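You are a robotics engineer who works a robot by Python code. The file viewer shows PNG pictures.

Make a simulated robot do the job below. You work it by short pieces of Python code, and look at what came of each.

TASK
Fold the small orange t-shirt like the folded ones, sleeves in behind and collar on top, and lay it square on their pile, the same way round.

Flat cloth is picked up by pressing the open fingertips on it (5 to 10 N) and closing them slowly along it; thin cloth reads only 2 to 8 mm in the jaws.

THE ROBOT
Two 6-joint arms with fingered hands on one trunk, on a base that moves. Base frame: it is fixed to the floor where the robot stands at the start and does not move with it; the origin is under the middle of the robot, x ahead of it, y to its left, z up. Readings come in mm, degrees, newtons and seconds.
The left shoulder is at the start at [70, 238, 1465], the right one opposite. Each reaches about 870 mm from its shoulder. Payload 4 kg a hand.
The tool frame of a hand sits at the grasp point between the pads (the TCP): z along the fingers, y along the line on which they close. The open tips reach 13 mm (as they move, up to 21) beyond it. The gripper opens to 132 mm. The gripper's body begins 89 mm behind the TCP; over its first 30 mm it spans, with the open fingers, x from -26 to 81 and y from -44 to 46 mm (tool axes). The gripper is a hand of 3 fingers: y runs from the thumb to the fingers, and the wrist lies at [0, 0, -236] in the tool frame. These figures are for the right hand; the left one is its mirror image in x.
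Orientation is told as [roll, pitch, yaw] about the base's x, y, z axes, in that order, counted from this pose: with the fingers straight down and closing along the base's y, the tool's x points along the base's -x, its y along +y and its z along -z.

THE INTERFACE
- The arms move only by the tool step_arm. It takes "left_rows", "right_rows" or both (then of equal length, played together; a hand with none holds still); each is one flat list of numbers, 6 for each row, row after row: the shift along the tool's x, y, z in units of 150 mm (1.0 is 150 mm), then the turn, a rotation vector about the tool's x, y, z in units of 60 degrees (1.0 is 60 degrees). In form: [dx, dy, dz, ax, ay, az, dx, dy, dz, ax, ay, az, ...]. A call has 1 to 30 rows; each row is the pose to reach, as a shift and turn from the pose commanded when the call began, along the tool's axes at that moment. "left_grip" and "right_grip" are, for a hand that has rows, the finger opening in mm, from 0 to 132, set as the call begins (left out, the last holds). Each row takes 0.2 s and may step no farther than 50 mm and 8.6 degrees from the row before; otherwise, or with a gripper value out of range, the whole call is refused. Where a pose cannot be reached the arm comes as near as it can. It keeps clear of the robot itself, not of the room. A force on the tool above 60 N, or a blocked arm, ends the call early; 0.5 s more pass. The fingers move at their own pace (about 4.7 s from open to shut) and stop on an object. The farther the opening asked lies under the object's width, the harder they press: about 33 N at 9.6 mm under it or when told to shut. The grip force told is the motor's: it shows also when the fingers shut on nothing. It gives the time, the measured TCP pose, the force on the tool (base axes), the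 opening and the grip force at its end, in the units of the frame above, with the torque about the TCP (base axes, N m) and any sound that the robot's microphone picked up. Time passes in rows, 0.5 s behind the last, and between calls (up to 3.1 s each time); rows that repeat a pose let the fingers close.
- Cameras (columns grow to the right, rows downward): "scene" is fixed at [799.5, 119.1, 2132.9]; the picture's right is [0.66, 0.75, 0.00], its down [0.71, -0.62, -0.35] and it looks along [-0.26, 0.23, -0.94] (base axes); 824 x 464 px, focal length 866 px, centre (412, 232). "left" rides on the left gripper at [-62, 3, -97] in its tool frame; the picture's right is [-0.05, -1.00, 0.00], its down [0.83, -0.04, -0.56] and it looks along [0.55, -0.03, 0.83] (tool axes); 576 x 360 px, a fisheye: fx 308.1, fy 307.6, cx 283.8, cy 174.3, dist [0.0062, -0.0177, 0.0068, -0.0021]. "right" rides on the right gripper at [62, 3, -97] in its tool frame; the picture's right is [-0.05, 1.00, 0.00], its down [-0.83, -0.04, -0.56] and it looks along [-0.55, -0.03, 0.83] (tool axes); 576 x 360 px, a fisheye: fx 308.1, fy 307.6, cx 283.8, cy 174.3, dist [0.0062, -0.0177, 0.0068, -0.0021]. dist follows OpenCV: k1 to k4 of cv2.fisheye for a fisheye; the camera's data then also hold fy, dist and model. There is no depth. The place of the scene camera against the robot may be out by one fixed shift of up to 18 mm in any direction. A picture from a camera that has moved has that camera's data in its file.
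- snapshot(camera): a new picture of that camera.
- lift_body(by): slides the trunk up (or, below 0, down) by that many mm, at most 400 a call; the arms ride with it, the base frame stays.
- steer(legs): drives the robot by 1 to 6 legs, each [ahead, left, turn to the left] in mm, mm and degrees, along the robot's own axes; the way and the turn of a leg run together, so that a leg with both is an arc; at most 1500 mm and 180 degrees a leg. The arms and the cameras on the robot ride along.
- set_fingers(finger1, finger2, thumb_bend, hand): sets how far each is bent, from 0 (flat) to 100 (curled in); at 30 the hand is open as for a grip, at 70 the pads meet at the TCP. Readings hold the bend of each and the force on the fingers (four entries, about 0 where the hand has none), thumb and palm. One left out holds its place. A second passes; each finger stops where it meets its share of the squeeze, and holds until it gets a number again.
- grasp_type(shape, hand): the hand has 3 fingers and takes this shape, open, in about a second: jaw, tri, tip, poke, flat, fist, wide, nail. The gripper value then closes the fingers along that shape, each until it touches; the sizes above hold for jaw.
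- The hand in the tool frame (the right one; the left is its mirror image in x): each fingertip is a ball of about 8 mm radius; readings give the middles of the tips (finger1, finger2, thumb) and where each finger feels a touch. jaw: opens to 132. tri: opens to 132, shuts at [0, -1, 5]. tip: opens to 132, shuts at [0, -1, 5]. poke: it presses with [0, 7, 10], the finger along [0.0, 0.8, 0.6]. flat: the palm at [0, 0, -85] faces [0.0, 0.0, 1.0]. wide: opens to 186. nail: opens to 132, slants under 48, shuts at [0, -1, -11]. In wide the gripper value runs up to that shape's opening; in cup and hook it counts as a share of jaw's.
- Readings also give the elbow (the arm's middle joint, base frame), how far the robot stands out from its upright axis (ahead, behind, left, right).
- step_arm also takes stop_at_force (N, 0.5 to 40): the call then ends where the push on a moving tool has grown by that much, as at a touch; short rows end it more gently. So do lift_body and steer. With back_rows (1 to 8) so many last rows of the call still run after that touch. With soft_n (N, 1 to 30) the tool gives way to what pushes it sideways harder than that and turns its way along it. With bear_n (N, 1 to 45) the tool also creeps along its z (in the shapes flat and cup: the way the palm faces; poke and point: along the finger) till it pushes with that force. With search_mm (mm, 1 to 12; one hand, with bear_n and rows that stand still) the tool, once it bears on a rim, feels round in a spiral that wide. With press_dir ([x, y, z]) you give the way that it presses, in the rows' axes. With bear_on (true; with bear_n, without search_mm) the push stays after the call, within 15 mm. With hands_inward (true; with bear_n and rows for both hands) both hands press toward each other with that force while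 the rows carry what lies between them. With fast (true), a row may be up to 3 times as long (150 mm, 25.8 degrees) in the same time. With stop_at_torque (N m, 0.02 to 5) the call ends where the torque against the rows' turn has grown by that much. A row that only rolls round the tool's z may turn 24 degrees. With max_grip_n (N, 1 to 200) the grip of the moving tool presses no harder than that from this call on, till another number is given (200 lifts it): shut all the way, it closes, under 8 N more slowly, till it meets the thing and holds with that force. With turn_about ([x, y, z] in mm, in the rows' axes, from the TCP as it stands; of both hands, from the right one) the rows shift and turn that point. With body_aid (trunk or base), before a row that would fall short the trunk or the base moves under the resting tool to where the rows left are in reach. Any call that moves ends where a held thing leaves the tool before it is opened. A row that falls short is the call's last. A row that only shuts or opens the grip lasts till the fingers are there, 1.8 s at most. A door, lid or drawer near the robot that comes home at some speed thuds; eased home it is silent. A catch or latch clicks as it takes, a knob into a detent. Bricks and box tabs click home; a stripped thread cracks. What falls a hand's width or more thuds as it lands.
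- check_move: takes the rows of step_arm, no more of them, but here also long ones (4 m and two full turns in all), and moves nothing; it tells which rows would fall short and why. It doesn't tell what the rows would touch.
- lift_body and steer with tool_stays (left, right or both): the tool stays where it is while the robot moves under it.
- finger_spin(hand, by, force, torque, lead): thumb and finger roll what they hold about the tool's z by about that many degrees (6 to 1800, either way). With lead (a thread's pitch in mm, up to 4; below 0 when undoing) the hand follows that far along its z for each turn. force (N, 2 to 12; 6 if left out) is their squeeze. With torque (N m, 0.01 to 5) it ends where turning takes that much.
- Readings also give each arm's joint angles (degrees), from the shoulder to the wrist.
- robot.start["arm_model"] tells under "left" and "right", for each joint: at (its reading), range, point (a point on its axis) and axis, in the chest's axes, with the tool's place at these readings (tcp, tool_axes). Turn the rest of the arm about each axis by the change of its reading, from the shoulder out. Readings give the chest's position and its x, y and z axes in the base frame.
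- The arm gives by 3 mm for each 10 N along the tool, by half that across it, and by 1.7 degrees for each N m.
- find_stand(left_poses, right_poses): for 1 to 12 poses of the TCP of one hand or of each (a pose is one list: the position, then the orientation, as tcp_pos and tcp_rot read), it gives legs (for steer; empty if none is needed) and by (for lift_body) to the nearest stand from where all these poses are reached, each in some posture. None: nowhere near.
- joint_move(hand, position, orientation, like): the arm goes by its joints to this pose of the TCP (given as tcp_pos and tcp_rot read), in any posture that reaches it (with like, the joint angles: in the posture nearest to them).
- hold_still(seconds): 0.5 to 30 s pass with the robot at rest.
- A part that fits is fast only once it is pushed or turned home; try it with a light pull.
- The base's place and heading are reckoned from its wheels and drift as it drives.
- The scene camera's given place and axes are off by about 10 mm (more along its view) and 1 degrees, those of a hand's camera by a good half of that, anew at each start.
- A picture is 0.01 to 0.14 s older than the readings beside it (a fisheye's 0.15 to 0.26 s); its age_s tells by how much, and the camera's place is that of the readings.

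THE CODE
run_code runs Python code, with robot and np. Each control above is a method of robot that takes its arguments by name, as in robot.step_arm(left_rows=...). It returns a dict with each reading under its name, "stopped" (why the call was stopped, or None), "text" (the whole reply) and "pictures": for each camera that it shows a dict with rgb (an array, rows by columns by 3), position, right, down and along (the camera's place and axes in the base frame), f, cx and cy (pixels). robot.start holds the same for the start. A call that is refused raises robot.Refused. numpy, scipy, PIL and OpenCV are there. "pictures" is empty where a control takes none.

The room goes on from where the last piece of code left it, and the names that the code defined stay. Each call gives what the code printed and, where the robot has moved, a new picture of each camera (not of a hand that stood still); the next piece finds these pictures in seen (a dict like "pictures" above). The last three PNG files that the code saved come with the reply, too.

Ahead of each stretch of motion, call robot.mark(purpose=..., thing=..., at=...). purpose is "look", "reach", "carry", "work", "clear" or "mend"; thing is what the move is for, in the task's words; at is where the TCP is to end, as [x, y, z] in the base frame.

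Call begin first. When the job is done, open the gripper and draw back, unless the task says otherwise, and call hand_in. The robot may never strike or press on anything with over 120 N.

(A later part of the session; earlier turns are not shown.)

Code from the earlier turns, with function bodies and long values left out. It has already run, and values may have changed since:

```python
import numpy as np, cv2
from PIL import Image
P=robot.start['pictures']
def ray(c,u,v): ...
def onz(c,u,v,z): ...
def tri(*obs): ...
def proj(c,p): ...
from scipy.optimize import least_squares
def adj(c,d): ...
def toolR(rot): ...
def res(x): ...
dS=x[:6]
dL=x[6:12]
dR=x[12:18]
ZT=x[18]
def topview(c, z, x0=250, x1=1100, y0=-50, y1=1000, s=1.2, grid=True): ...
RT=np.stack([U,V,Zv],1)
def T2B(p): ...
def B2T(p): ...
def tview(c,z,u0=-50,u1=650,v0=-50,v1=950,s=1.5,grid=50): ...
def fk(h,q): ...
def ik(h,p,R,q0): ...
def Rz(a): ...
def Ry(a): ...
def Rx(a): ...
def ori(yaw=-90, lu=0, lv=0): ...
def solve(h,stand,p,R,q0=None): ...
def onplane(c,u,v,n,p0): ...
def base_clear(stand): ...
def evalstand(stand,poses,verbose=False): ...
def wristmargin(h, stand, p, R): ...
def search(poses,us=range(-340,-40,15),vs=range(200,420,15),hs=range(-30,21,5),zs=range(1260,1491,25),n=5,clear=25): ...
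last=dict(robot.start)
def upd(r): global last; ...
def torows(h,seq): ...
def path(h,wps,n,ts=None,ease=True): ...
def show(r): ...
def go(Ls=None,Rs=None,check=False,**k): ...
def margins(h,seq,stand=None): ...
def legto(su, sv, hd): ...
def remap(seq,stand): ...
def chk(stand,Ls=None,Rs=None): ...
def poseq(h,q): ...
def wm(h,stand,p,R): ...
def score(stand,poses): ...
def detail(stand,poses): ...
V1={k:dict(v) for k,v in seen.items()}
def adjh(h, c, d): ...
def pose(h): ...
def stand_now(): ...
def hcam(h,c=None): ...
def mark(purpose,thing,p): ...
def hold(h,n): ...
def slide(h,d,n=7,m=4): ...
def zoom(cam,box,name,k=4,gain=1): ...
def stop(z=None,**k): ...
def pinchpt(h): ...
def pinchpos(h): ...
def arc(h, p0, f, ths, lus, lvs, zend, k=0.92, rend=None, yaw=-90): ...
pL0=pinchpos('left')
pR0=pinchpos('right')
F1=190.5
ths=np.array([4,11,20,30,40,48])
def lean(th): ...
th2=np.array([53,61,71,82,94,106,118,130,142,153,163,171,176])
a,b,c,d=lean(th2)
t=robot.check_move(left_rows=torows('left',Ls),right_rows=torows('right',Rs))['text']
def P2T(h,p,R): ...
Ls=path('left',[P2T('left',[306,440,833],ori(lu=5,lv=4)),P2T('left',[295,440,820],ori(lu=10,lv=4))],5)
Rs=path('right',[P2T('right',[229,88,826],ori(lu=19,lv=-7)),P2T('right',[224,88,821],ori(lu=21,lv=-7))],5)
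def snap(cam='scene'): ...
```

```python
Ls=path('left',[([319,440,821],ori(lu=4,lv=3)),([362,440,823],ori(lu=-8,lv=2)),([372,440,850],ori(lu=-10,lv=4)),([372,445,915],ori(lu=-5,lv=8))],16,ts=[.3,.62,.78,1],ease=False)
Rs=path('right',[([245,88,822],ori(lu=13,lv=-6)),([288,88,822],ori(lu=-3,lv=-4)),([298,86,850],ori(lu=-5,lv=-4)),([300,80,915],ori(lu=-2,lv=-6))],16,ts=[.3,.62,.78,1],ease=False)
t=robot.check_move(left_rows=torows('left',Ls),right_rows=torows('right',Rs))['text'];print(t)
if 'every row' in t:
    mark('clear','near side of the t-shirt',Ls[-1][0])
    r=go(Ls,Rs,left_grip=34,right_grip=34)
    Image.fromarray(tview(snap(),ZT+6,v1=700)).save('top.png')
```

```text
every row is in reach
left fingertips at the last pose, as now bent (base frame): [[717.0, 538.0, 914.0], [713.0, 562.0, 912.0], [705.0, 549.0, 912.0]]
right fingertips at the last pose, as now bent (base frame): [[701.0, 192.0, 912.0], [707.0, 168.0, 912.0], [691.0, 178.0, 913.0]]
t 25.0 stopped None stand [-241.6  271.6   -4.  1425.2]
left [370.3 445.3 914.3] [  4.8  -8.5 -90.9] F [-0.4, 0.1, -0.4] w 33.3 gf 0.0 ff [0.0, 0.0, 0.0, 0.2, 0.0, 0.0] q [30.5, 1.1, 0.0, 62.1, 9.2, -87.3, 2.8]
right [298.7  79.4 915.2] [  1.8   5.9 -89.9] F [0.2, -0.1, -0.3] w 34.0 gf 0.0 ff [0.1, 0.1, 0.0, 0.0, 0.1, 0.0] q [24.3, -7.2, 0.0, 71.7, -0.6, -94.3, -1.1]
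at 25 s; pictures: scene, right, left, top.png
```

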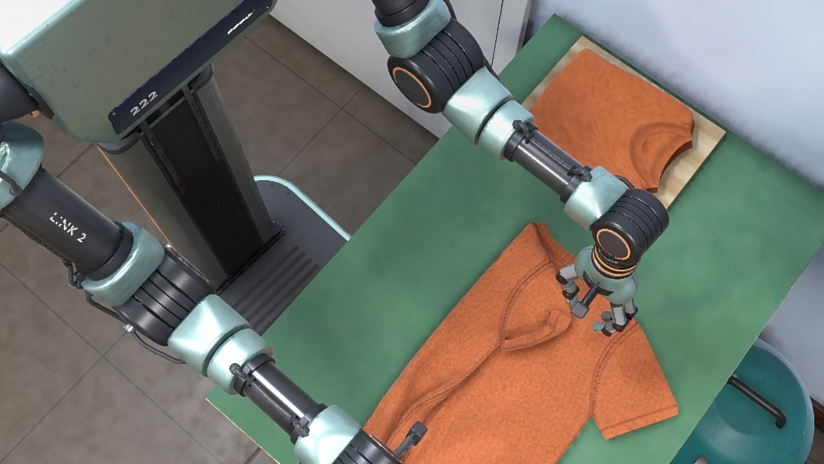

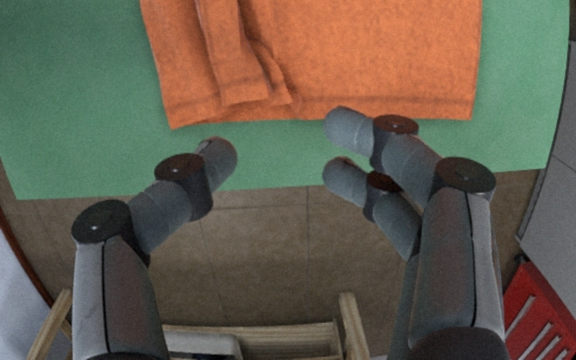

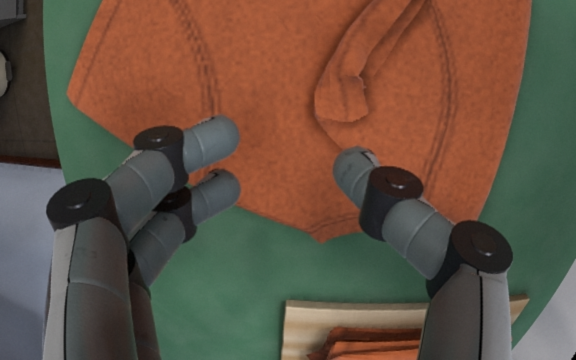

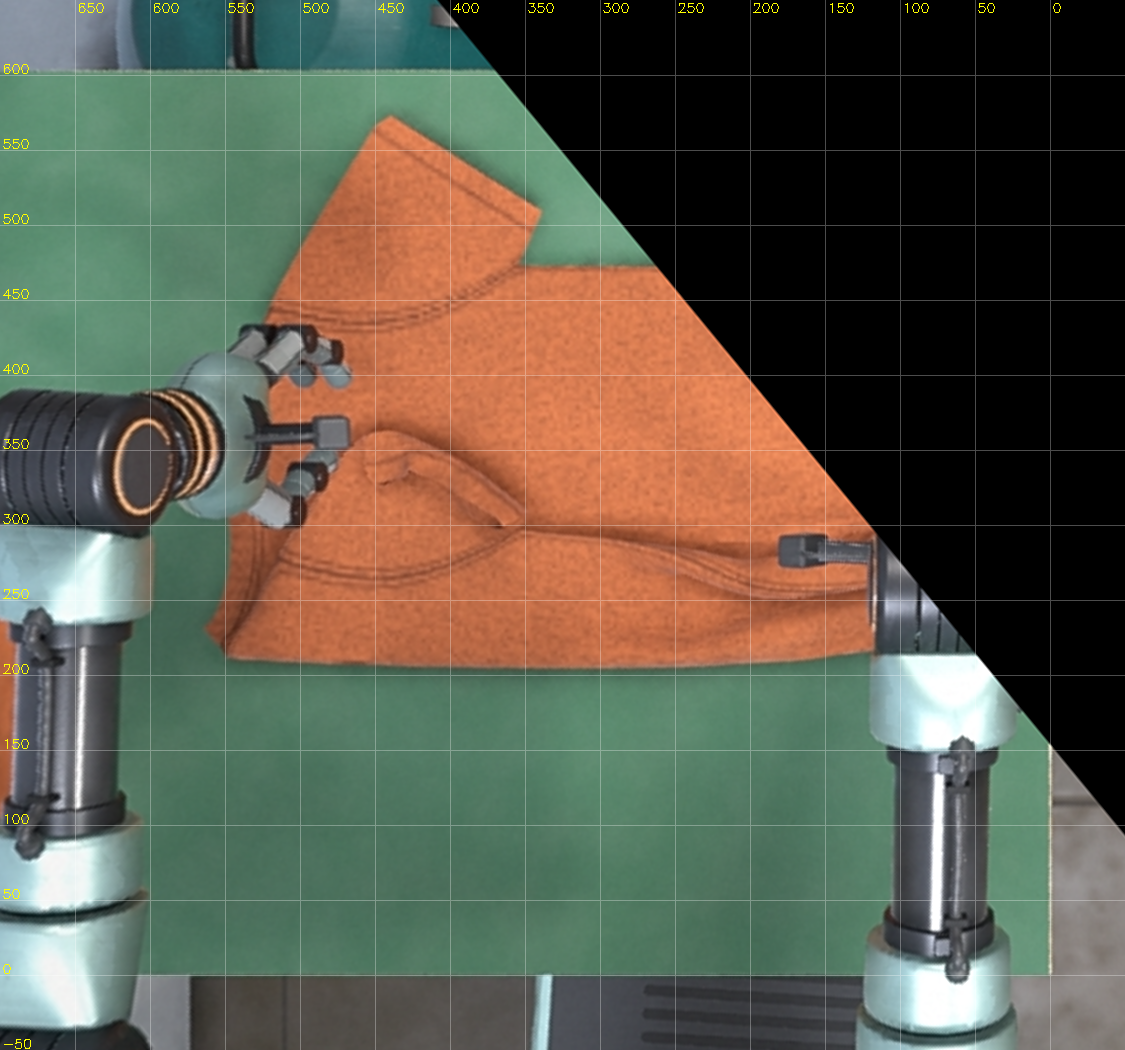

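```python
V2={k:dict(v) for k,v in seen.items()}
a=tview(hcam('left'),ZT+6,150,600,330,720,2.2,grid=25);b=tview(hcam('right'),ZT+6,150,600,0,200,2.2,grid=25)
Image.fromarray(np.hstack([np.clip(a*1.4,0,255).astype(np.uint8),b])).save('top.png')
zoom('right',(120,0,360,150),'r.png',6);zoom('scene',(340,200,660,464),'s.png',4)
```

```text
at 25 s; pictures: top.png, r.png, s.png
```

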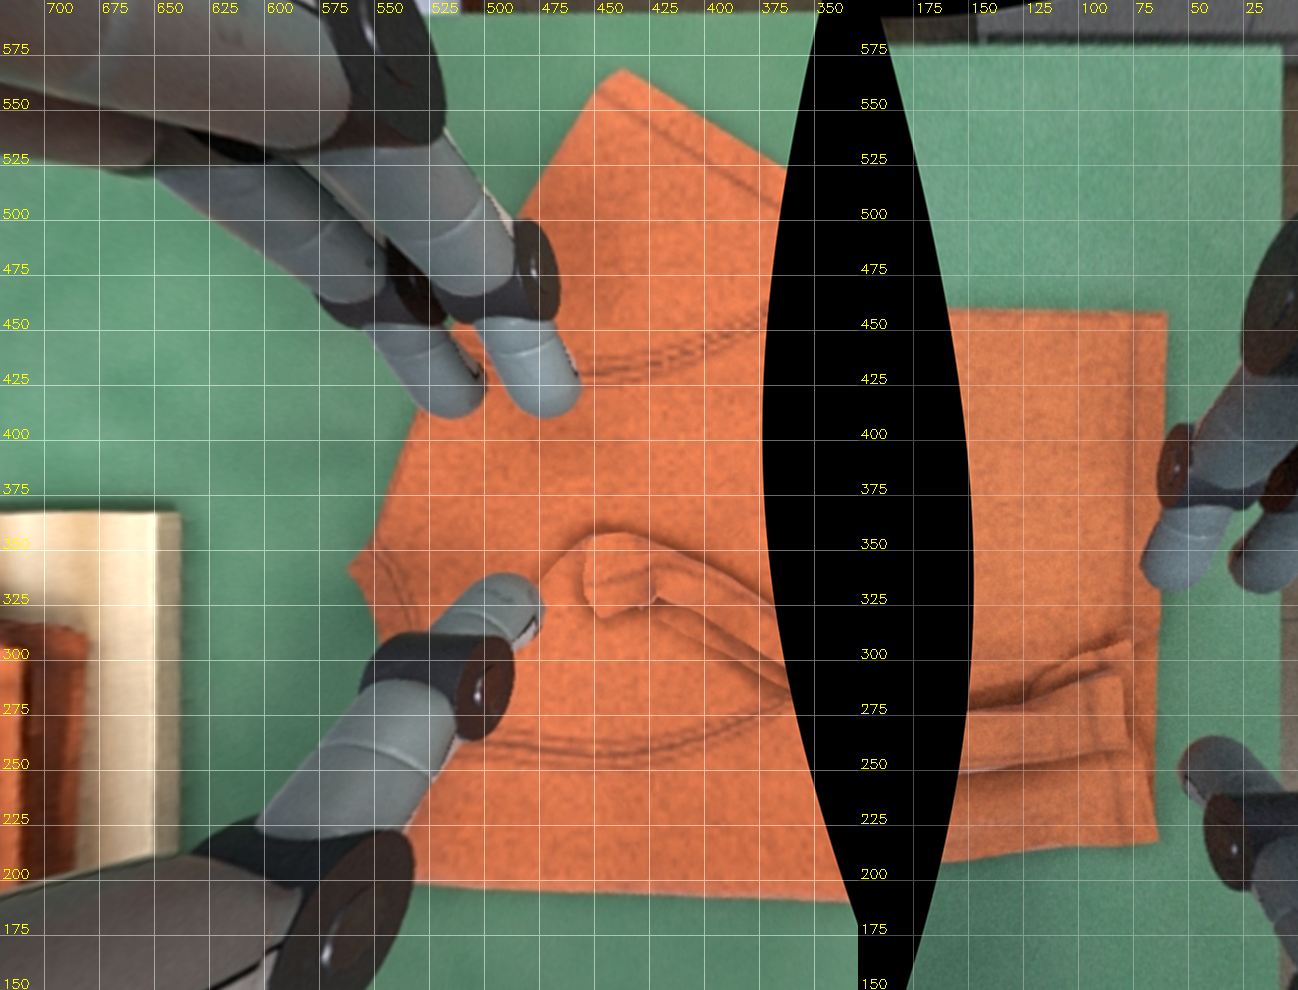

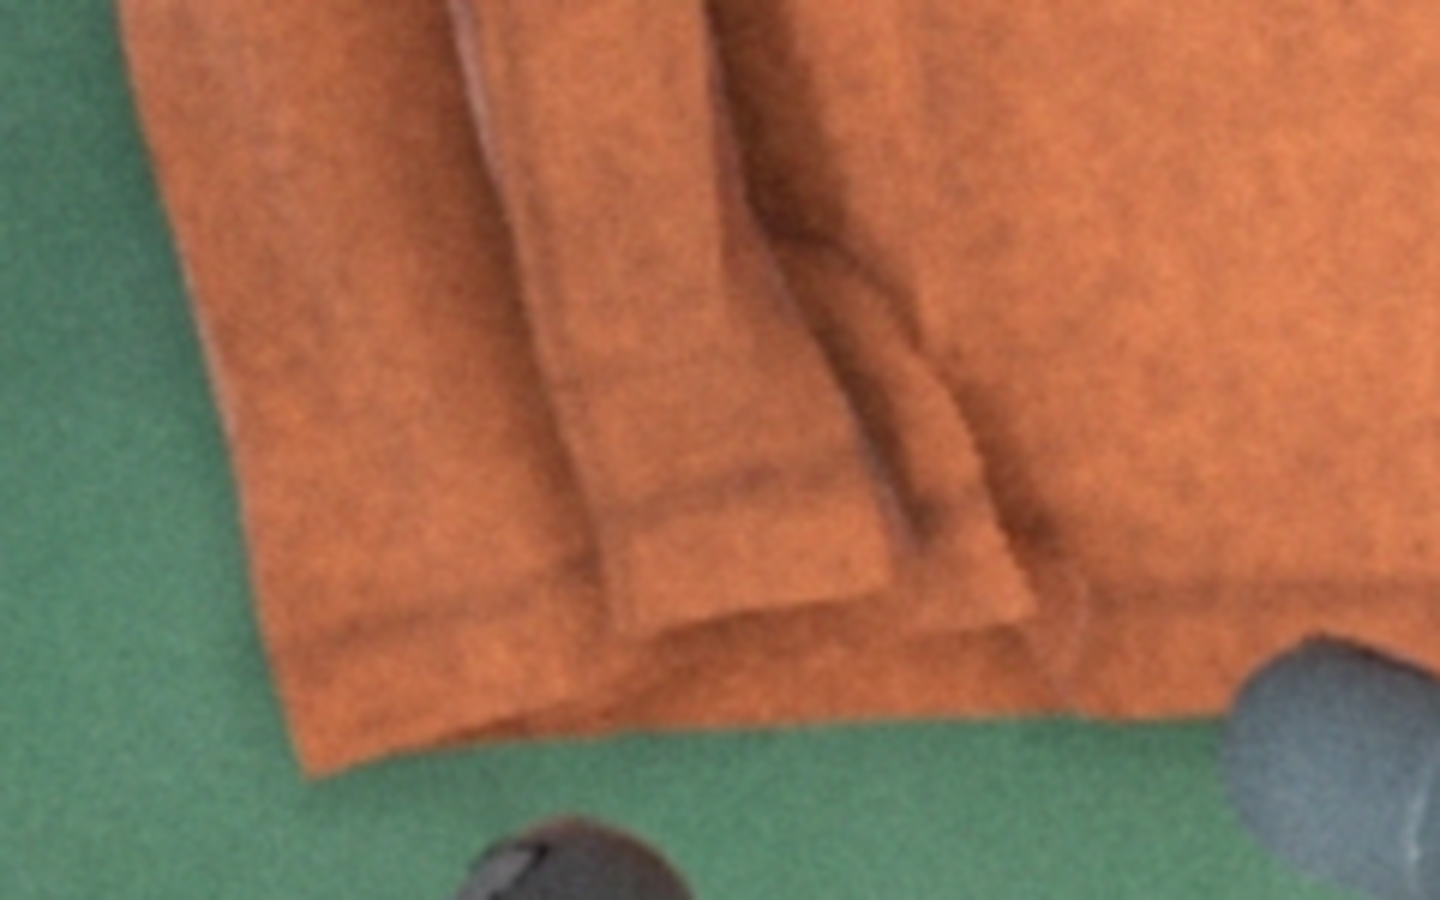

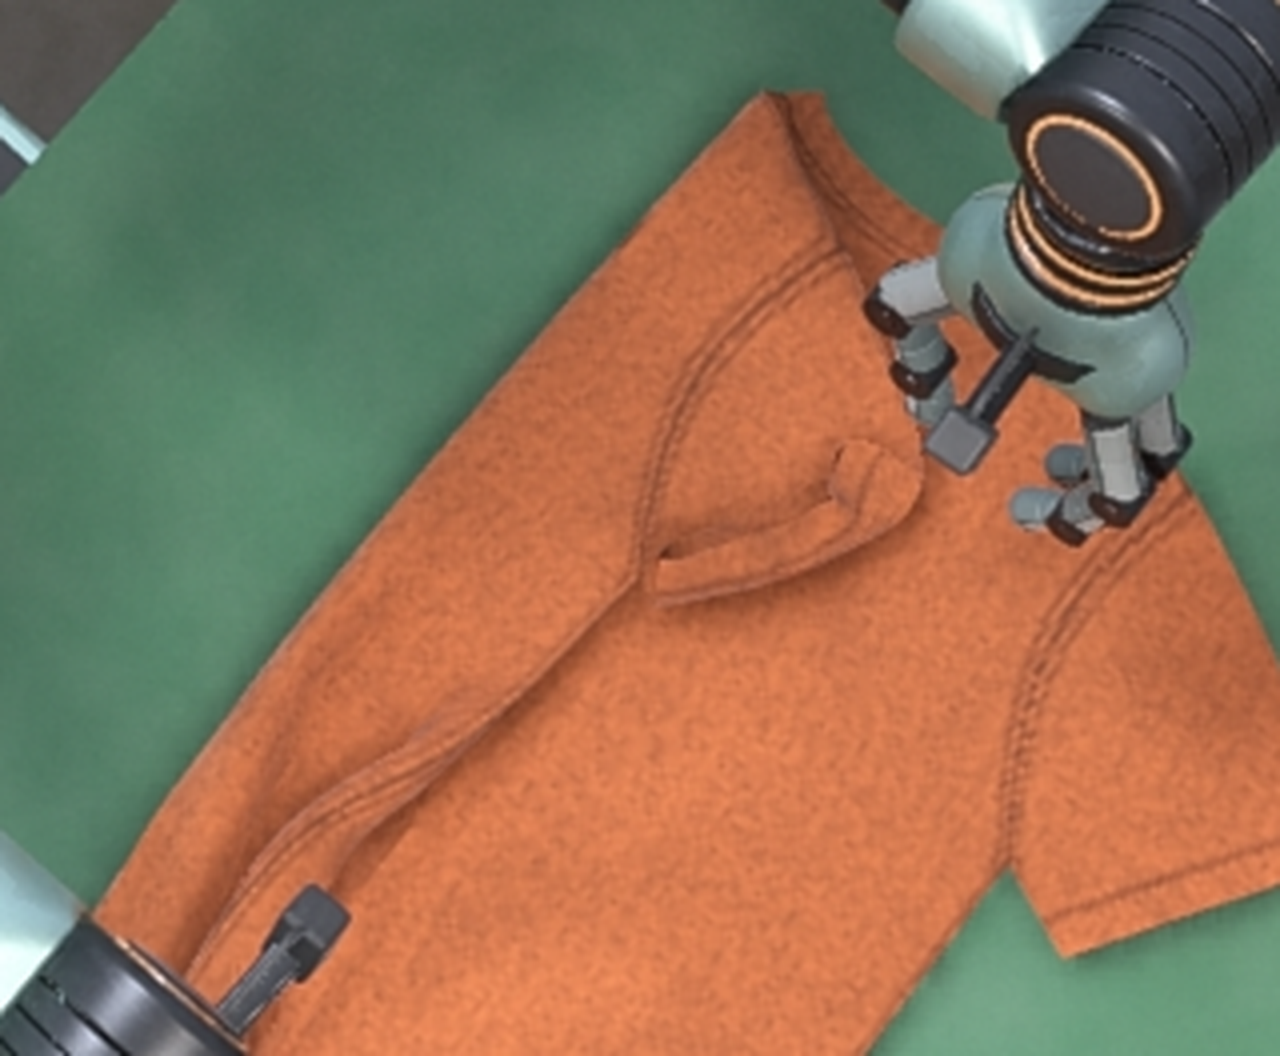

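```python
Lc,Rc,Sc=snap('left'),snap('right'),snap()
V2s={'left':Lc,'right':Rc,'scene':Sc}
a=tview(Lc,ZT+3,150,620,330,720,2.,grid=25);b=tview(Rc,ZT+3,150,620,-20,200,2.,grid=25)
Image.fromarray(np.hstack([np.clip(a*1.4,0,255).astype(np.uint8),b])).save('top.png')
far={'Lg':('left',[530,438,816],ori()),'Rg':('right',[443,86,816],ori()),
 'Lm':('left',[400,438,920],ori(lu=-12,lv=15)),'Rm':('right',[395,86,850],ori(lu=-12,lv=-6)),
 'Lr':('left',[295,438,828],ori(lu=-25,lv=15)),'Rr':('right',[368,86,826],ori(lu=-30,lv=-8))}
b=search(far,us=range(-140,-40,10),vs=range(330,400,8),hs=range(-20,-4,3),zs=range(1320,1441,20),n=8,clear=32);print(b);detail(b[0][1],far)
```

```text
[(np.float64(-0.6), (-140, 370, -14, 1320)), (np.float64(-0.8), (-120, 378, -17, 1340)), (np.float64(-0.8), (-130, 378, -17, 1320)), (np.float64(-0.9), (-110, 378, -17, 1360)), (np.float64(-0.9), (-130, 370, -14, 1340)), (np.float64(-1.5), (-120, 378, -17, 1320)), (np.float64(-1.8), (-110, 386, -20, 1340)), (np.float64(-1.9), (-120, 386, -20, 1320))]
    Lg [ 3.3 14.8 16.7 82.5 47. ]
    Rg [ 0.2  5.7  8.9 78.  51.5]
    Lm [ 10.5 222.7  10.8 104.5  10.7]
    Rm [  7.4 102.4   3.7  91.2  25. ]
    Lr [ -0.6 272.8  -0.3  72.4 -21.5]
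    Rr [ 10.1 154.4   5.   72.5   7.2]
at 25 s; pictures: top.png
```

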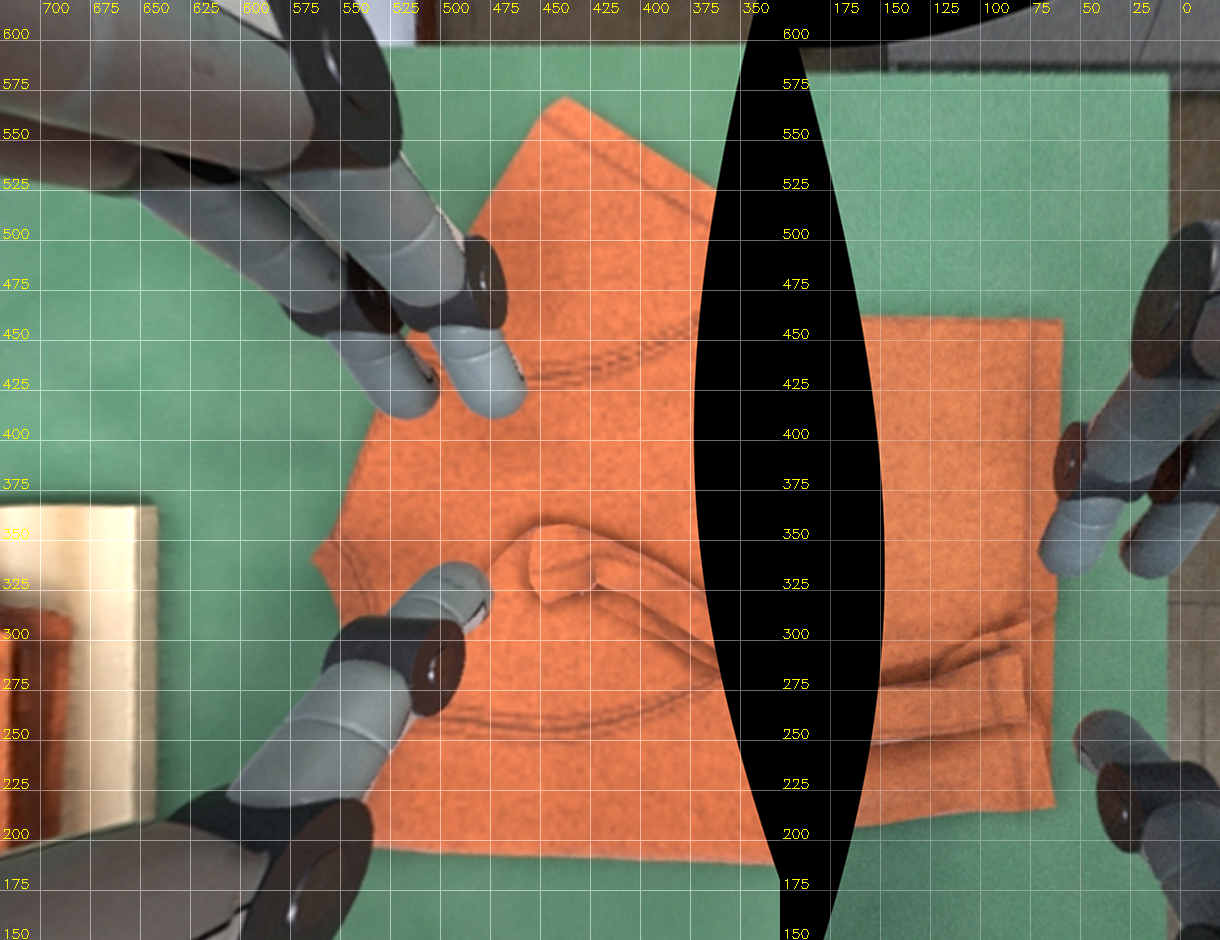

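```python
from scipy import ndimage as ndi
def rays(c,uv):
    uv=np.asarray(uv,float).reshape(-1,1,2)
    if c.get('model')=='fisheye':
        K=np.array([[c['f'],0,c['cx']],[0,c['fy'],c['cy']],[0,0,1.]]);xy=cv2.fisheye.undistortPoints(uv,K,np.array(c['dist'],float).reshape(4,1))[:,0]
    else:xy=(uv[:,0]-[c['cx'],c['cy']])/c['f']
    return xy[:,:1]*np.array(c['right'])+xy[:,1:]*np.array(c['down'])+np.array(c['along'])
def onzs(c,uv,z):
    d=rays(c,uv);o=np.array(c['position']);return o+d*((z-o[2])/d[:,2:3])
def greenness(rgb):
    f=cv2.GaussianBlur(rgb.astype(np.float32),(0,0),0.8);return (f[...,1]-np.maximum(f[...,0],f[...,2]))/(f[...,1]+10)
def edgepts(c,lines):
    # for each table edge find the green boundary near where it is expected
    G=greenness(c['rgb']);H,W=G.shape;out=[]
    for ax,val,sg,lo,hi in lines:
        for t in np.arange(lo,hi,12):
            s=np.arange(-30,30.1,.5);p=np.zeros((len(s),3));p[:,ax]=val+sg*s;p[:,1-ax]=t;p[:,2]=ZT
            uv=proj(c,T2B(p))
            if (uv<3).any() or (uv[:,0]>W-4).any() or (uv[:,1]>H-4).any():continue
            if (T2B(p[60])-c['position'])@c['along']<0:continue
            g=ndi.map_coordinates(G,[uv[:,1],uv[:,0]],order=1)
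            ins=g>0.09
            if ins[-10:].any() or ins.sum()<30:continue
            i=np.where(ins)[0][-1]
            if i<24 or not ins[i-22:i].all():continue
            out.append((ax,val,*uv[i]))
    return out
LINES=[(0,0,-1,20,890),(0,603,1,20,890),(1,0,-1,20,590)]
def raw(h,c):return c
views=[('left',P['left'],0),('right',P['right'],0),('left',V1['left'],1),('right',V1['right'],1),('left',V2['left'],1),('right',V2['right'],1)]
def hc(h,c,d,off):
    c=adjh(h,c,d);M=Rz(off[2]);ctr=T2B([0,300,0])
    c['position']=M@(c['position']-RT@np.array([off[0],off[1],0])-ctr)+ctr
    for k in('right','down','along'):c[k]=M@c[k]
    return c
EP=[edgepts(hc(h,c,dL if h=='left' else dR,[3,10.5,0] if g else [0,0,0]),LINES) for h,c,g in views];print([len(e) for e in EP])
known=[(0,288.3,60.3,(4.3,443.1,3)),(0,366.7,6.3,(67.8,342.7,3)),(0,20.7,119.3,(0,907,0)),(0,554,69,(0,0,0)),(1,547.5,48,(106.6,62,3)),
 (2,367,103,(4.3,443.1,3)),(2,22,215.5,(349.2,567,3)),(3,234,114,(106.6,62,3)),(4,321,244,(346.5,565,3)),(4,68,97,(573,441,3))]
def res2(x):
    d={'left':x[0:6],'right':x[6:12]};off=[np.zeros(3)+[x[15],x[16],0],x[12:15]];r=list(x[0:3]/3.5)+list(x[3:6]/.6)+list(x[6:9]/3.5)+list(x[9:12]/.6)+[x[14]/.5,x[15]/4,x[16]/4]
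    cs=[hc(h,c,d[h],off[g]) for h,c,g in views]
    for c,e in zip(cs,EP):
        if not e:continue
        e=np.array(e);p=B2T(onzs(c,e[:,2:],ZT));dist=np.linalg.norm(p-B2T(c['position']),axis=1)
        r+=list((p[np.arange(len(e)),e[:,0].astype(int)]-e[:,1])/(2+dist**2/250/150)/2)
    for i,u,v,p in known:
        q=B2T(onz(cs[i],u-.5,v-.5,ZT+p[2]));dist=np.linalg.norm(q-B2T(cs[i]['position']));r+=list((q[:2]-p[:2])/(1+dist**2/250/200))
    return np.array(r)
f=least_squares(res2,np.r_[dL,dR,3,10.5,0,0,0],loss='soft_l1');print(f.x.round(2),f.cost,len(f.fun));print(f.fun[-20:].round(1))
```

```text
[76, 36, 26, 31, 26, 28]
[ 3.6700e+00 -3.1600e+00  8.6935e+02  3.6650e+01 -5.3000e-01 -4.3000e-01
 -1.4600e+00  1.0325e+02  2.8007e+02 -3.8310e+01 -1.3600e+00 -1.7000e+00
 -7.3320e+01 -1.9142e+02  2.7000e-01 -1.5700e+00 -1.2300e+00] 903.6131115253993 258
[ -1.8  18.4   2.6  16.   -0.2   2.2   0.3   5.    0.4 -18.7  18.5  17.8
   1.7   1.  -26.    0.3  11.8  23.3   7.5   2. ]
at 25 s; pictures: none, as the robot has not moved
```

```python
cs0=[hc(h,c,dL if h=='left' else dR,[3,10.5,0] if g else [0,0,0]) for h,c,g in views]
EP=[np.array(e) for e in EP]
WE=[(1.5+np.linalg.norm(onzs(c,e[:,2:],ZT)-c['position'],axis=1)**2/250/200)*2 for c,e in zip(cs0,EP)]
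WK=[1+np.linalg.norm(onz(cs0[i],u,v,ZT)-cs0[i]['position'])**2/250/200 for i,u,v,p in known]
def res2(x):
    d={'left':x[0:6],'right':x[6:12]};off=[np.zeros(3)+[x[15],x[16],0],x[12:15]];r=list(x[0:3]/3.5)+list(x[3:6]/.6)+list(x[6:9]/3.5)+list(x[9:12]/.6)+[x[14]/.5,x[15]/4,x[16]/4]
    cs=[hc(h,c,d[h],off[g]) for h,c,g in views]
    for c,e,w in zip(cs,EP,WE):
        p=B2T(onzs(c,e[:,2:],ZT));r+=list((p[np.arange(len(e)),e[:,0].astype(int)]-e[:,1])/w)
    for (i,u,v,p),w in zip(known,WK):
        q=B2T(onz(cs[i],u-.5,v-.5,ZT+p[2]));r+=list((q[:2]-p[:2])/w)
    return np.array(r)
np.set_printoptions(suppress=True,linewidth=170)
f=least_squares(res2,np.r_[dL,dR,3,10.5,0,0,0],loss='soft_l1');print(f.x.round(2),f.cost,len(f.fun));print(f.fun[-20:].round(1));print(f.fun[15:-20].round(1))
```

```text
[ -86.16   44.07 -201.39  -21.65   -0.16   15.    146.44    1.05 -196.35   13.82    0.21   -8.87  120.91    7.41   -3.28   -2.05  -20.63] 2208.3944110316725 258
[ -7.6  -1.5 -12.   10.9  -7.  -35.2   5.1  -0.4  24.8 -23.2  -1.    7.2 -82.9 -25.9 -47.  -28.8 -13.8 -47.7 -89.7  -0.3]
[  2.1   1.    1.9   1.    1.8   1.    1.7   1.    1.5   1.    1.4   1.    1.2   1.    1.1   1.    0.9   1.    0.7   1.    0.6   1.    0.4   1.    0.3   1.    0.1   1.
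  -0.1   1.   -0.2   1.   -0.4   1.   -0.6   1.   -0.7   1.   -0.9   1.   -1.1   1.   -1.3   1.   -1.5   1.   -1.6   1.   -1.8   1.   -2.4   1.   -2.5   1.   -2.6   1.
  -2.7   1.   -2.9   1.   -3.    1.   -3.1   1.   -3.5   1.   -3.6   1.   49.7  36.5  50.   36.5  50.3  36.5  50.5  36.5  -1.4 -20.6  -1.1 -20.6  -0.8 -20.6  -0.5 -20.6
  -0.3 -20.6  -0.  -20.6   0.2 -20.6   0.4 -12.2   1.9 -12.2   2.3 -12.2   2.7 -12.2   3.1 -12.2   3.5 -12.2   3.8 -12.2   4.2 -27.5 -10.2 -27.5 -10.2 -27.5 -10.2 -27.5
  -0.1   1.5  -0.1   1.5  -0.1   1.5  -0.1   1.5  -0.2   1.5  -0.2   1.5  -0.1   1.5  -0.2   1.5  -0.3   1.5  -0.3   1.5  -0.3   1.5  -0.3   1.5  -0.3   1.5   1.4   1.
   1.4   1.    1.4   1.    1.5   1.    1.5   1.    1.5   1.    0.4   0.4   0.4   0.4   0.5   0.4   0.5   0.4   0.5   0.4   0.5   0.4   0.3   0.4   0.3   0.4   0.3   0.4
   0.2  16.6  36.1  16.2  36.1  15.9  36.1  15.5  36.1  15.1  36.1  14.8 -31.1 -27.7 -31.1 -27.2 -31.1 -26.7 -31.1 -26.2 -31.1 -25.7  -8.4 -39.1  -8.4 -39.4  -8.4 -48.1
   0.3  -0.3   0.3  -0.3   0.3  -0.4   0.3  -0.4   0.3  -0.4   0.3  -0.4   0.3  -0.4   0.3  -0.5   0.3  -0.5   0.3  -0.5   0.3  -0.6   0.3  -0.6   0.3  -0.6   0.3]
at 25 s; pictures: none, as the robot has not moved
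```

```python
_r=rays
def rays(c,uv):return _r(c,np.array(uv,float).copy(order='C'))
WE=[(1.5+np.linalg.norm(onzs(c,e[:,2:],ZT)-c['position'],axis=1)**2/250/200)*2 for c,e in zip(cs0,EP)]
f=least_squares(res2,np.r_[dL,dR,3,10.5,0,0,0],loss='soft_l1');print(f.x.round(2),f.cost,len(f.fun));print(f.fun[-20:].round(1));print(np.abs(f.fun[15:-20]).mean(),np.abs(f.fun[15:-20]).max());print(dL.round(2),dR.round(2))
```

```text
[-3.39 -1.99 -0.65 -0.05 -0.31 -0.01  1.87  1.11  4.25  0.07 -0.45 -0.05  1.05 10.09  0.06  0.29  0.89] 12.247986928118747 258
[ 0.7 -0.5  0.6 -0.4  0.   0.4  0.1  0.3  0.4 -0.2  1.7 -0.4  1.3 -0.1 -0.6 -0.7 -2.2 -0.1 -0.6  0.2]
0.12243763199422021 2.7854823341578787
[-1.92  1.22 -0.91 -0.46  0.1   0.07] [ 0.7   1.18  1.36  0.25 -0.08 -0.06]
at 25 s; pictures: none, as the robot has not moved
```

```python
dL=f.x[:6].copy();dR=f.x[6:12].copy();OFF=np.array([f.x[12],f.x[13],0])
far={'Lg':('left',[530,438,816],ori()),'Rg':('right',[443,86,816],ori()),
 'Lm':('left',[400,438,920],ori(lu=-12,lv=17)),'Rm':('right',[395,86,850],ori(lu=-12,lv=-8)),
 'Lr':('left',[295,438,828],ori(lu=-20,lv=22)),'Rr':('right',[368,86,826],ori(lu=-30,lv=-8))}
b=search(far,us=range(-140,-40,8),vs=range(340,400,6),hs=range(-20,-4,2),zs=range(1320,1441,15),n=6,clear=32);print(b);detail(b[0][1],far)
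ST2=b[0][1];a=np.array(stand_now())
print([base_clear(a+(np.array(ST2)-a)*s) for s in np.linspace(0,1,9)],legto(*ST2[:3]))
print(chk(ST2,[far[k][1:] for k in('Lg','Lm','Lr')],[far[k][1:] for k in('Rg','Rm','Rr')])['text'])
M=Rz(ST2[2]-a[2])
for h in('left','right'):print(h,M@(pose(h)[0]-[a[0],a[1],a[3]])+[ST2[0],ST2[1],ST2[3]])
```

```text
[(np.float64(9.7), (-108, 376, -14, 1320)), (np.float64(9.4), (-100, 376, -14, 1335)), (np.float64(8.7), (-92, 376, -14, 1350)), (np.float64(8.7), (-100, 376, -14, 1320)), (np.float64(8.1), (-84, 376, -14, 1365)), (np.float64(7.9), (-92, 376, -14, 1335))]
    Lg [12.  41.  12.6 89.6 37.5]
    Rg [ 9.7 34.1  6.2 87.9 39.1]
    Lm [ 10.1 249.6   9.5 104.9   5.4]
    Rm [ 10.  128.    5.   94.4  19.7]
    Lr [ 10.3 282.4   5.1  75.4 -24.3]
    Rr [ 14.2 178.2   7.1  73.6   2. ]
[34, 25, 18, 13, 11, 13, 18, 26, 36] [113.90309232925627, 123.51231266081064, -10.0]
every row is in reach
left fingertips at the last pose, as now bent (base frame): [[530.0, 470.0, 941.0], [526.0, 492.0, 933.0], [482.0, 465.0, 919.0]]
right fingertips at the last pose, as now bent (base frame): [[703.0, 185.0, 941.0], [712.0, 163.0, 938.0], [666.0, 160.0, 915.0]]
left [524.73989553 440.86998227 809.1       ]
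right [390.76325826  92.92959849 810.        ]
at 25 s; pictures: scene
```

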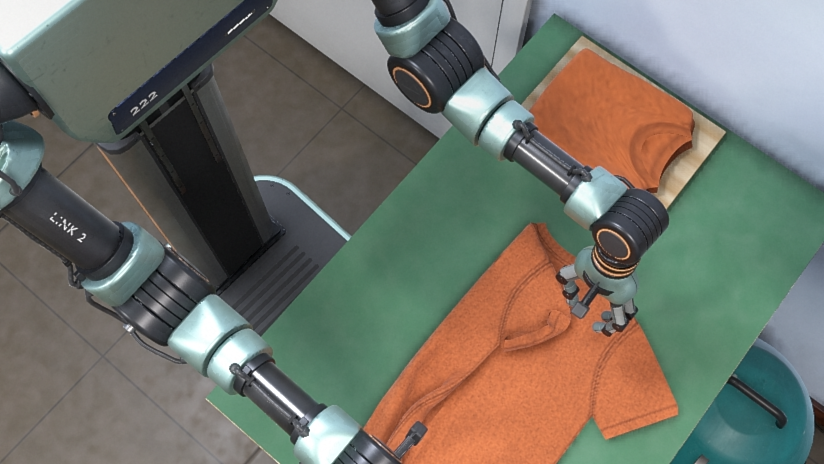

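```python
def leg(a,b):
    d=Rz(-a[2])@np.array([b[0]-a[0],b[1]-a[1],0]);t=np.radians(b[2]-a[2])
    if abs(t)>1e-4:
        M=np.array([[np.sin(t),-(1-np.cos(t))],[1-np.cos(t),np.sin(t)]])/t;d=np.linalg.solve(M,d[:2])
    return [float(d[0]),float(d[1]),float(b[2]-a[2])]
ST2=(-86,377,-14,1365);a=np.array(stand_now()[:3]);m=np.array([-190,350,-9.]);b=np.array(ST2[:3])
print([base_clear(a+(m-a)*s) for s in np.linspace(0,1,5)],[base_clear(m+(b-m)*s) for s in np.linspace(0,1,5)])
mark('reach','far sleeve and hem corner of the orange t-shirt',[530,438,816])
r=upd(robot.steer(legs=[leg(a,m),leg(m,b)]));show(r)
Lc,Rc,Sc=snap('left'),snap('right'),snap()
A=tview(Lc,ZT+2,300,620,330,720,2.,grid=25);B=tview(Rc,ZT+2,300,620,-20,200,2.,grid=25)
Image.fromarray(np.hstack([np.clip(A*1.3,0,255).astype(np.uint8),B])).save('top.png')
```

```text
[34, 31, 31, 35, 42] [42, 34, 31, 33, 38]
t 27.5 stopped None stand [ -81.7  383.8  -13.8 1425.2]
left [549.5 443.8 914.9] [   4.9   -8.2 -101.1] F [-0.3, -0.2, -0.1] w 33.3 gf 0.1 ff [0.1, 0.0, 0.1, 0.0, 0.0, 0.1] q [30.4, 0.9, 0.0, 62.5, 8.7, -87.4, 2.9]
right [414.5  96.6 915. ] [   1.8    5.9 -100.1] F [0.3, -0.1, 0.5] w 34.0 gf 0.0 ff [0.0, 0.0, 0.1, 0.0, 0.0, 0.0] q [24.2, -7.3, 0.0, 71.8, -0.7, -94.3, -1.1]
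at 28 s; pictures: scene, right, left, top.png
```

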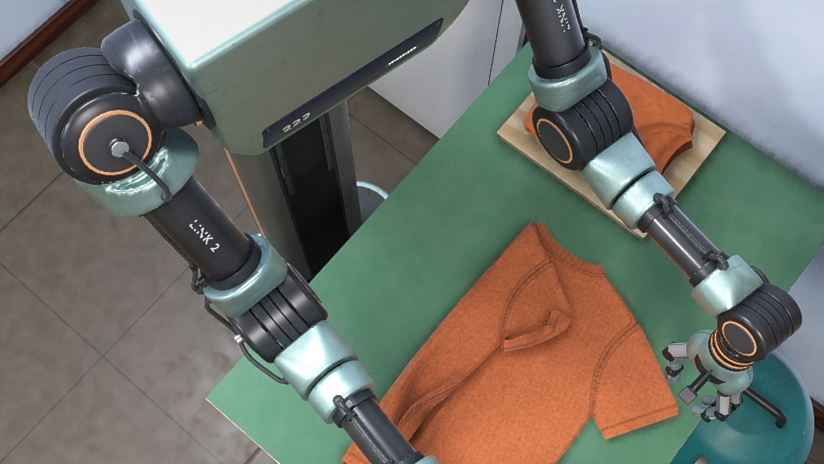

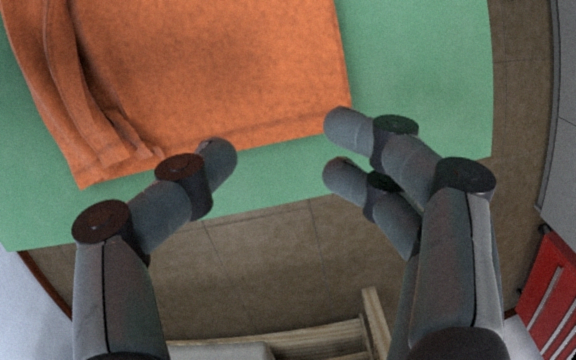

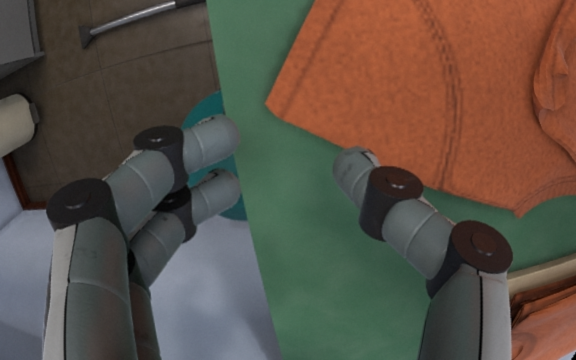

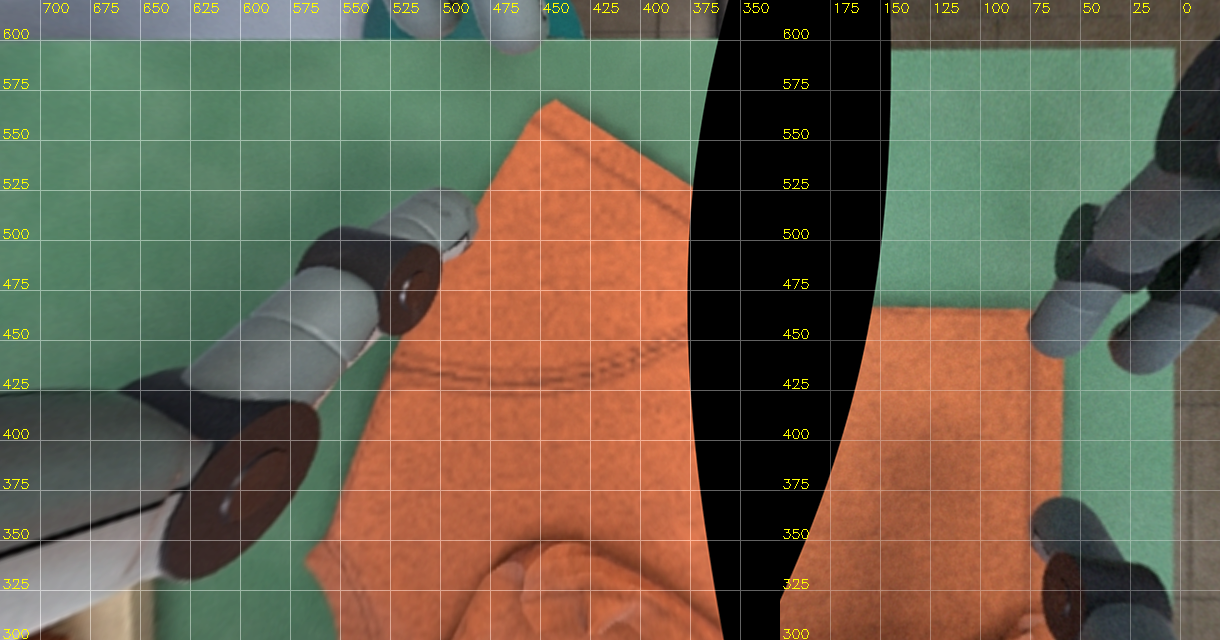

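```python
OFF=np.array([-3.5,11.5,0])
r=upd(robot.lift_body(by=-60))
gl=(np.array([531,437,822.]),ori(lu=-.5));gr=(np.array([442,84,822.]),ori(lu=-.5))
Ls=path('left',[(gl[0]+[3,0,14],gl[1]),gl],5,ts=[.7,1]);Rs=path('right',[(gr[0]+[-3,1,14],gr[1]),gr],5,ts=[.7,1])
t=robot.check_move(left_rows=torows('left',Ls),right_rows=torows('right',Rs))['text'];print(t)
if 'every row' in t:
    go(Ls,Rs)
    r=go(hold('left',6),hold('right',6),bear_n=6)
    if min(last['left_force'][2],last['right_force'][2])>4:
        mark('work','pinch the far sleeve and hem corner',gl[0]-[10,0,6])
        r=go(slide('left',[-10,0,0],6,4),slide('right',[-10,0,0],6,4),bear_n=6,left_grip=0,right_grip=0)
        print(last['left_fingertips'],last['right_fingertips'],pinchpos('left'),pinchpos('right'))
```

```text
every row is in reach
left fingertips at the last pose, as now bent (base frame): [[900.0, 559.0, 816.0], [897.0, 583.0, 816.0], [848.0, 563.0, 816.0]]
right fingertips at the last pose, as now bent (base frame): [[863.0, 221.0, 816.0], [866.0, 197.0, 816.0], [814.0, 201.0, 817.0]]
t 30.3 stopped None stand [ -77.4  382.3  -13.8 1365.3]
left [531.9 436.6 821.5] [  0.5   0.2 -89.9] F [0.1, -0.1, 0.1] w 33.3 gf 0.0 ff [0.1, 0.1, 0.1, 0.0, 0.1, 0.0] q [31.5, -4.0, 0.0, 55.0, -3.7, -86.0, 16.4]
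right [442.8  84.1 821.2] [  0.2   0.  -90.2] F [0.0, -0.3, 0.1] w 34.0 gf 0.0 ff [0.0, 0.0, 0.0, 0.0, 0.0, 0.0] q [32.3, -8.2, 0.0, 53.0, -6.9, -85.2, -8.9]
t 32.0 stopped None stand [ -77.4  382.3  -13.8 1365.3]
left [531.1 436.8 816.3] [  0.6   0.1 -90. ] F [-1.6, -0.7, 6.0] w 35.0 gf 0.1 ff [0.0, 0.0, 0.0, 0.1, 0.0, 0.0] q [32.0, -3.9, 0.0, 53.1, -3.6, -84.5, 16.4]
right [443.   83.6 815.5] [  0.3  -0.  -90.2] F [0.1, 0.1, 6.0] w 35.2 gf 0.1 ff [0.0, 0.0, 0.0, 0.1, 0.0, 0.0] q [33.0, -8.0, 0.0, 50.6, -6.7, -83.5, -8.7]
t 34.4 stopped None stand [ -77.5  382.3  -13.8 1365.4]
left [521.8 436.4 813.4] [  0.7   0.1 -90. ] F [0.8, -0.9, 4.3] w 9.2 gf 32.5 ff [0.0, 0.0, 0.1, 0.0, 0.1, 0.0] q [29.5, -4.3, 0.0, 56.6, -4.1, -85.4, 16.4]
right [432.7  83.6 814.2] [  0.4   0.  -90.2] F [1.3, 0.2, 3.0] w 7.1 gf 32.8 ff [0.0, 0.0, 0.0, 0.0, 0.0, 0.1] q [30.1, -8.0, 0.0, 55.2, -6.9, -85.0, -9.3]
[[-12.2, 0.3, 0.5], [11.5, 0.1, 3.4], [-0.3, -10.5, 0.0]] [[11.8, 13.1, 2.9], [-12.2, 12.0, 3.0], [-0.5, 2.4, -0.8]] [516.67145641 436.10763707 812.36158956] [440.22541422  83.20574555 813.17721112]
at 34 s; pictures: scene, right, left
```

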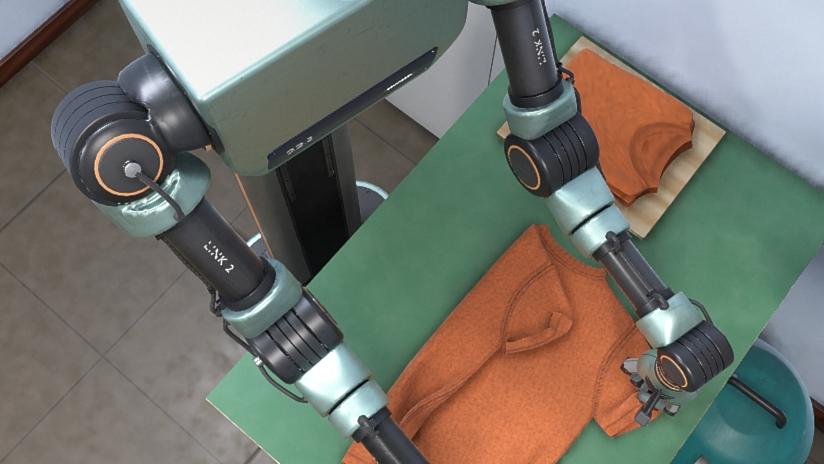

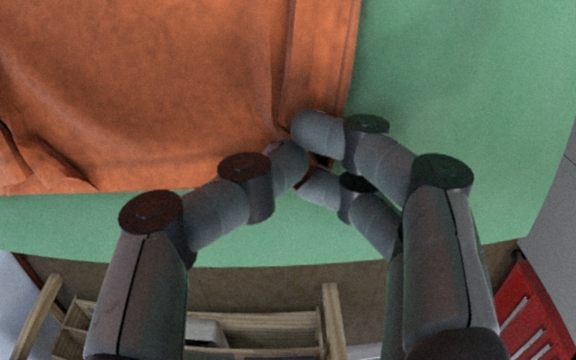

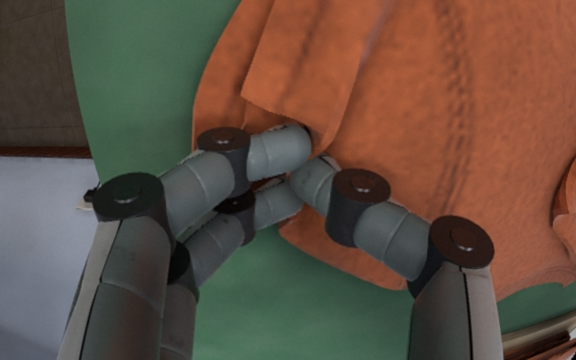

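```python
pL0=pinchpos('left');pR0=pinchpos('right')
# pinch-point waypoints
WL=[([512,436,835],-1,2),([485,436,880],-5,8),([440,436,912],-10,14),([395,436,918],-14,17),([355,436,893],-18,20),([325,436,858],-20,22)]
WR=[([438,83,823],-1,-1),([428,83,840],-6,-4),([412,83,851],-13,-6),([398,83,852],-20,-8),([385,83,845],-26,-8),([375,83,836],-31,-8)]
ts=[.13,.33,.52,.68,.85,1]
Ls=path('left',[P2T('left',p,ori(lu=a,lv=b)) for p,a,b in WL],16,ts=ts);Rs=path('right',[P2T('right',p,ori(lu=a,lv=b)) for p,a,b in WR],16,ts=ts)
t=robot.check_move(left_rows=torows('left',Ls),right_rows=torows('right',Rs))['text'];print(t)
if 'every row' in t:
    mark('work','fold the far side of the t-shirt in',[300,436,830])
    r=go(Ls,Rs);print(pinchpos('left'),pinchpos('right'))
    Image.fromarray(tview(snap(),ZT+10,v1=700)).save('top.png')
```

```text
every row is in reach
left fingertips at the last pose, as now bent (base frame): [[675.0, 526.0, 863.0], [675.0, 547.0, 852.0], [665.0, 536.0, 856.0]]
right fingertips at the last pose, as now bent (base frame): [[775.0, 207.0, 837.0], [780.0, 184.0, 834.0], [767.0, 193.0, 834.0]]
t 38.2 stopped None stand [ -77.4  382.3  -13.8 1365.3]
left [328.9 437.1 859. ] [ 21.2 -20.5 -97.5] F [-0.2, 0.6, -0.9] w 4.8 gf 32.9 ff [0.0, 0.1, 0.0, 0.0, 0.0, 0.1] q [-23.1, -5.1, 0.0, 119.7, 13.6, -73.5, 6.2]
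right [367.7  83.6 832.1] [ 31.5   6.9 -85.7] F [0.2, 0.6, -0.7] w 6.5 gf 32.8 ff [0.0, 0.1, 0.0, 0.0, 0.0, 0.0] q [-3.7, 0.7, 0.0, 97.1, 17.4, -65.6, -19.5]
[324.48784492 436.73043066 856.30746578] [374.10970494  83.44963268 835.6851002 ]
at 38 s; pictures: scene, right, left, top.png
```

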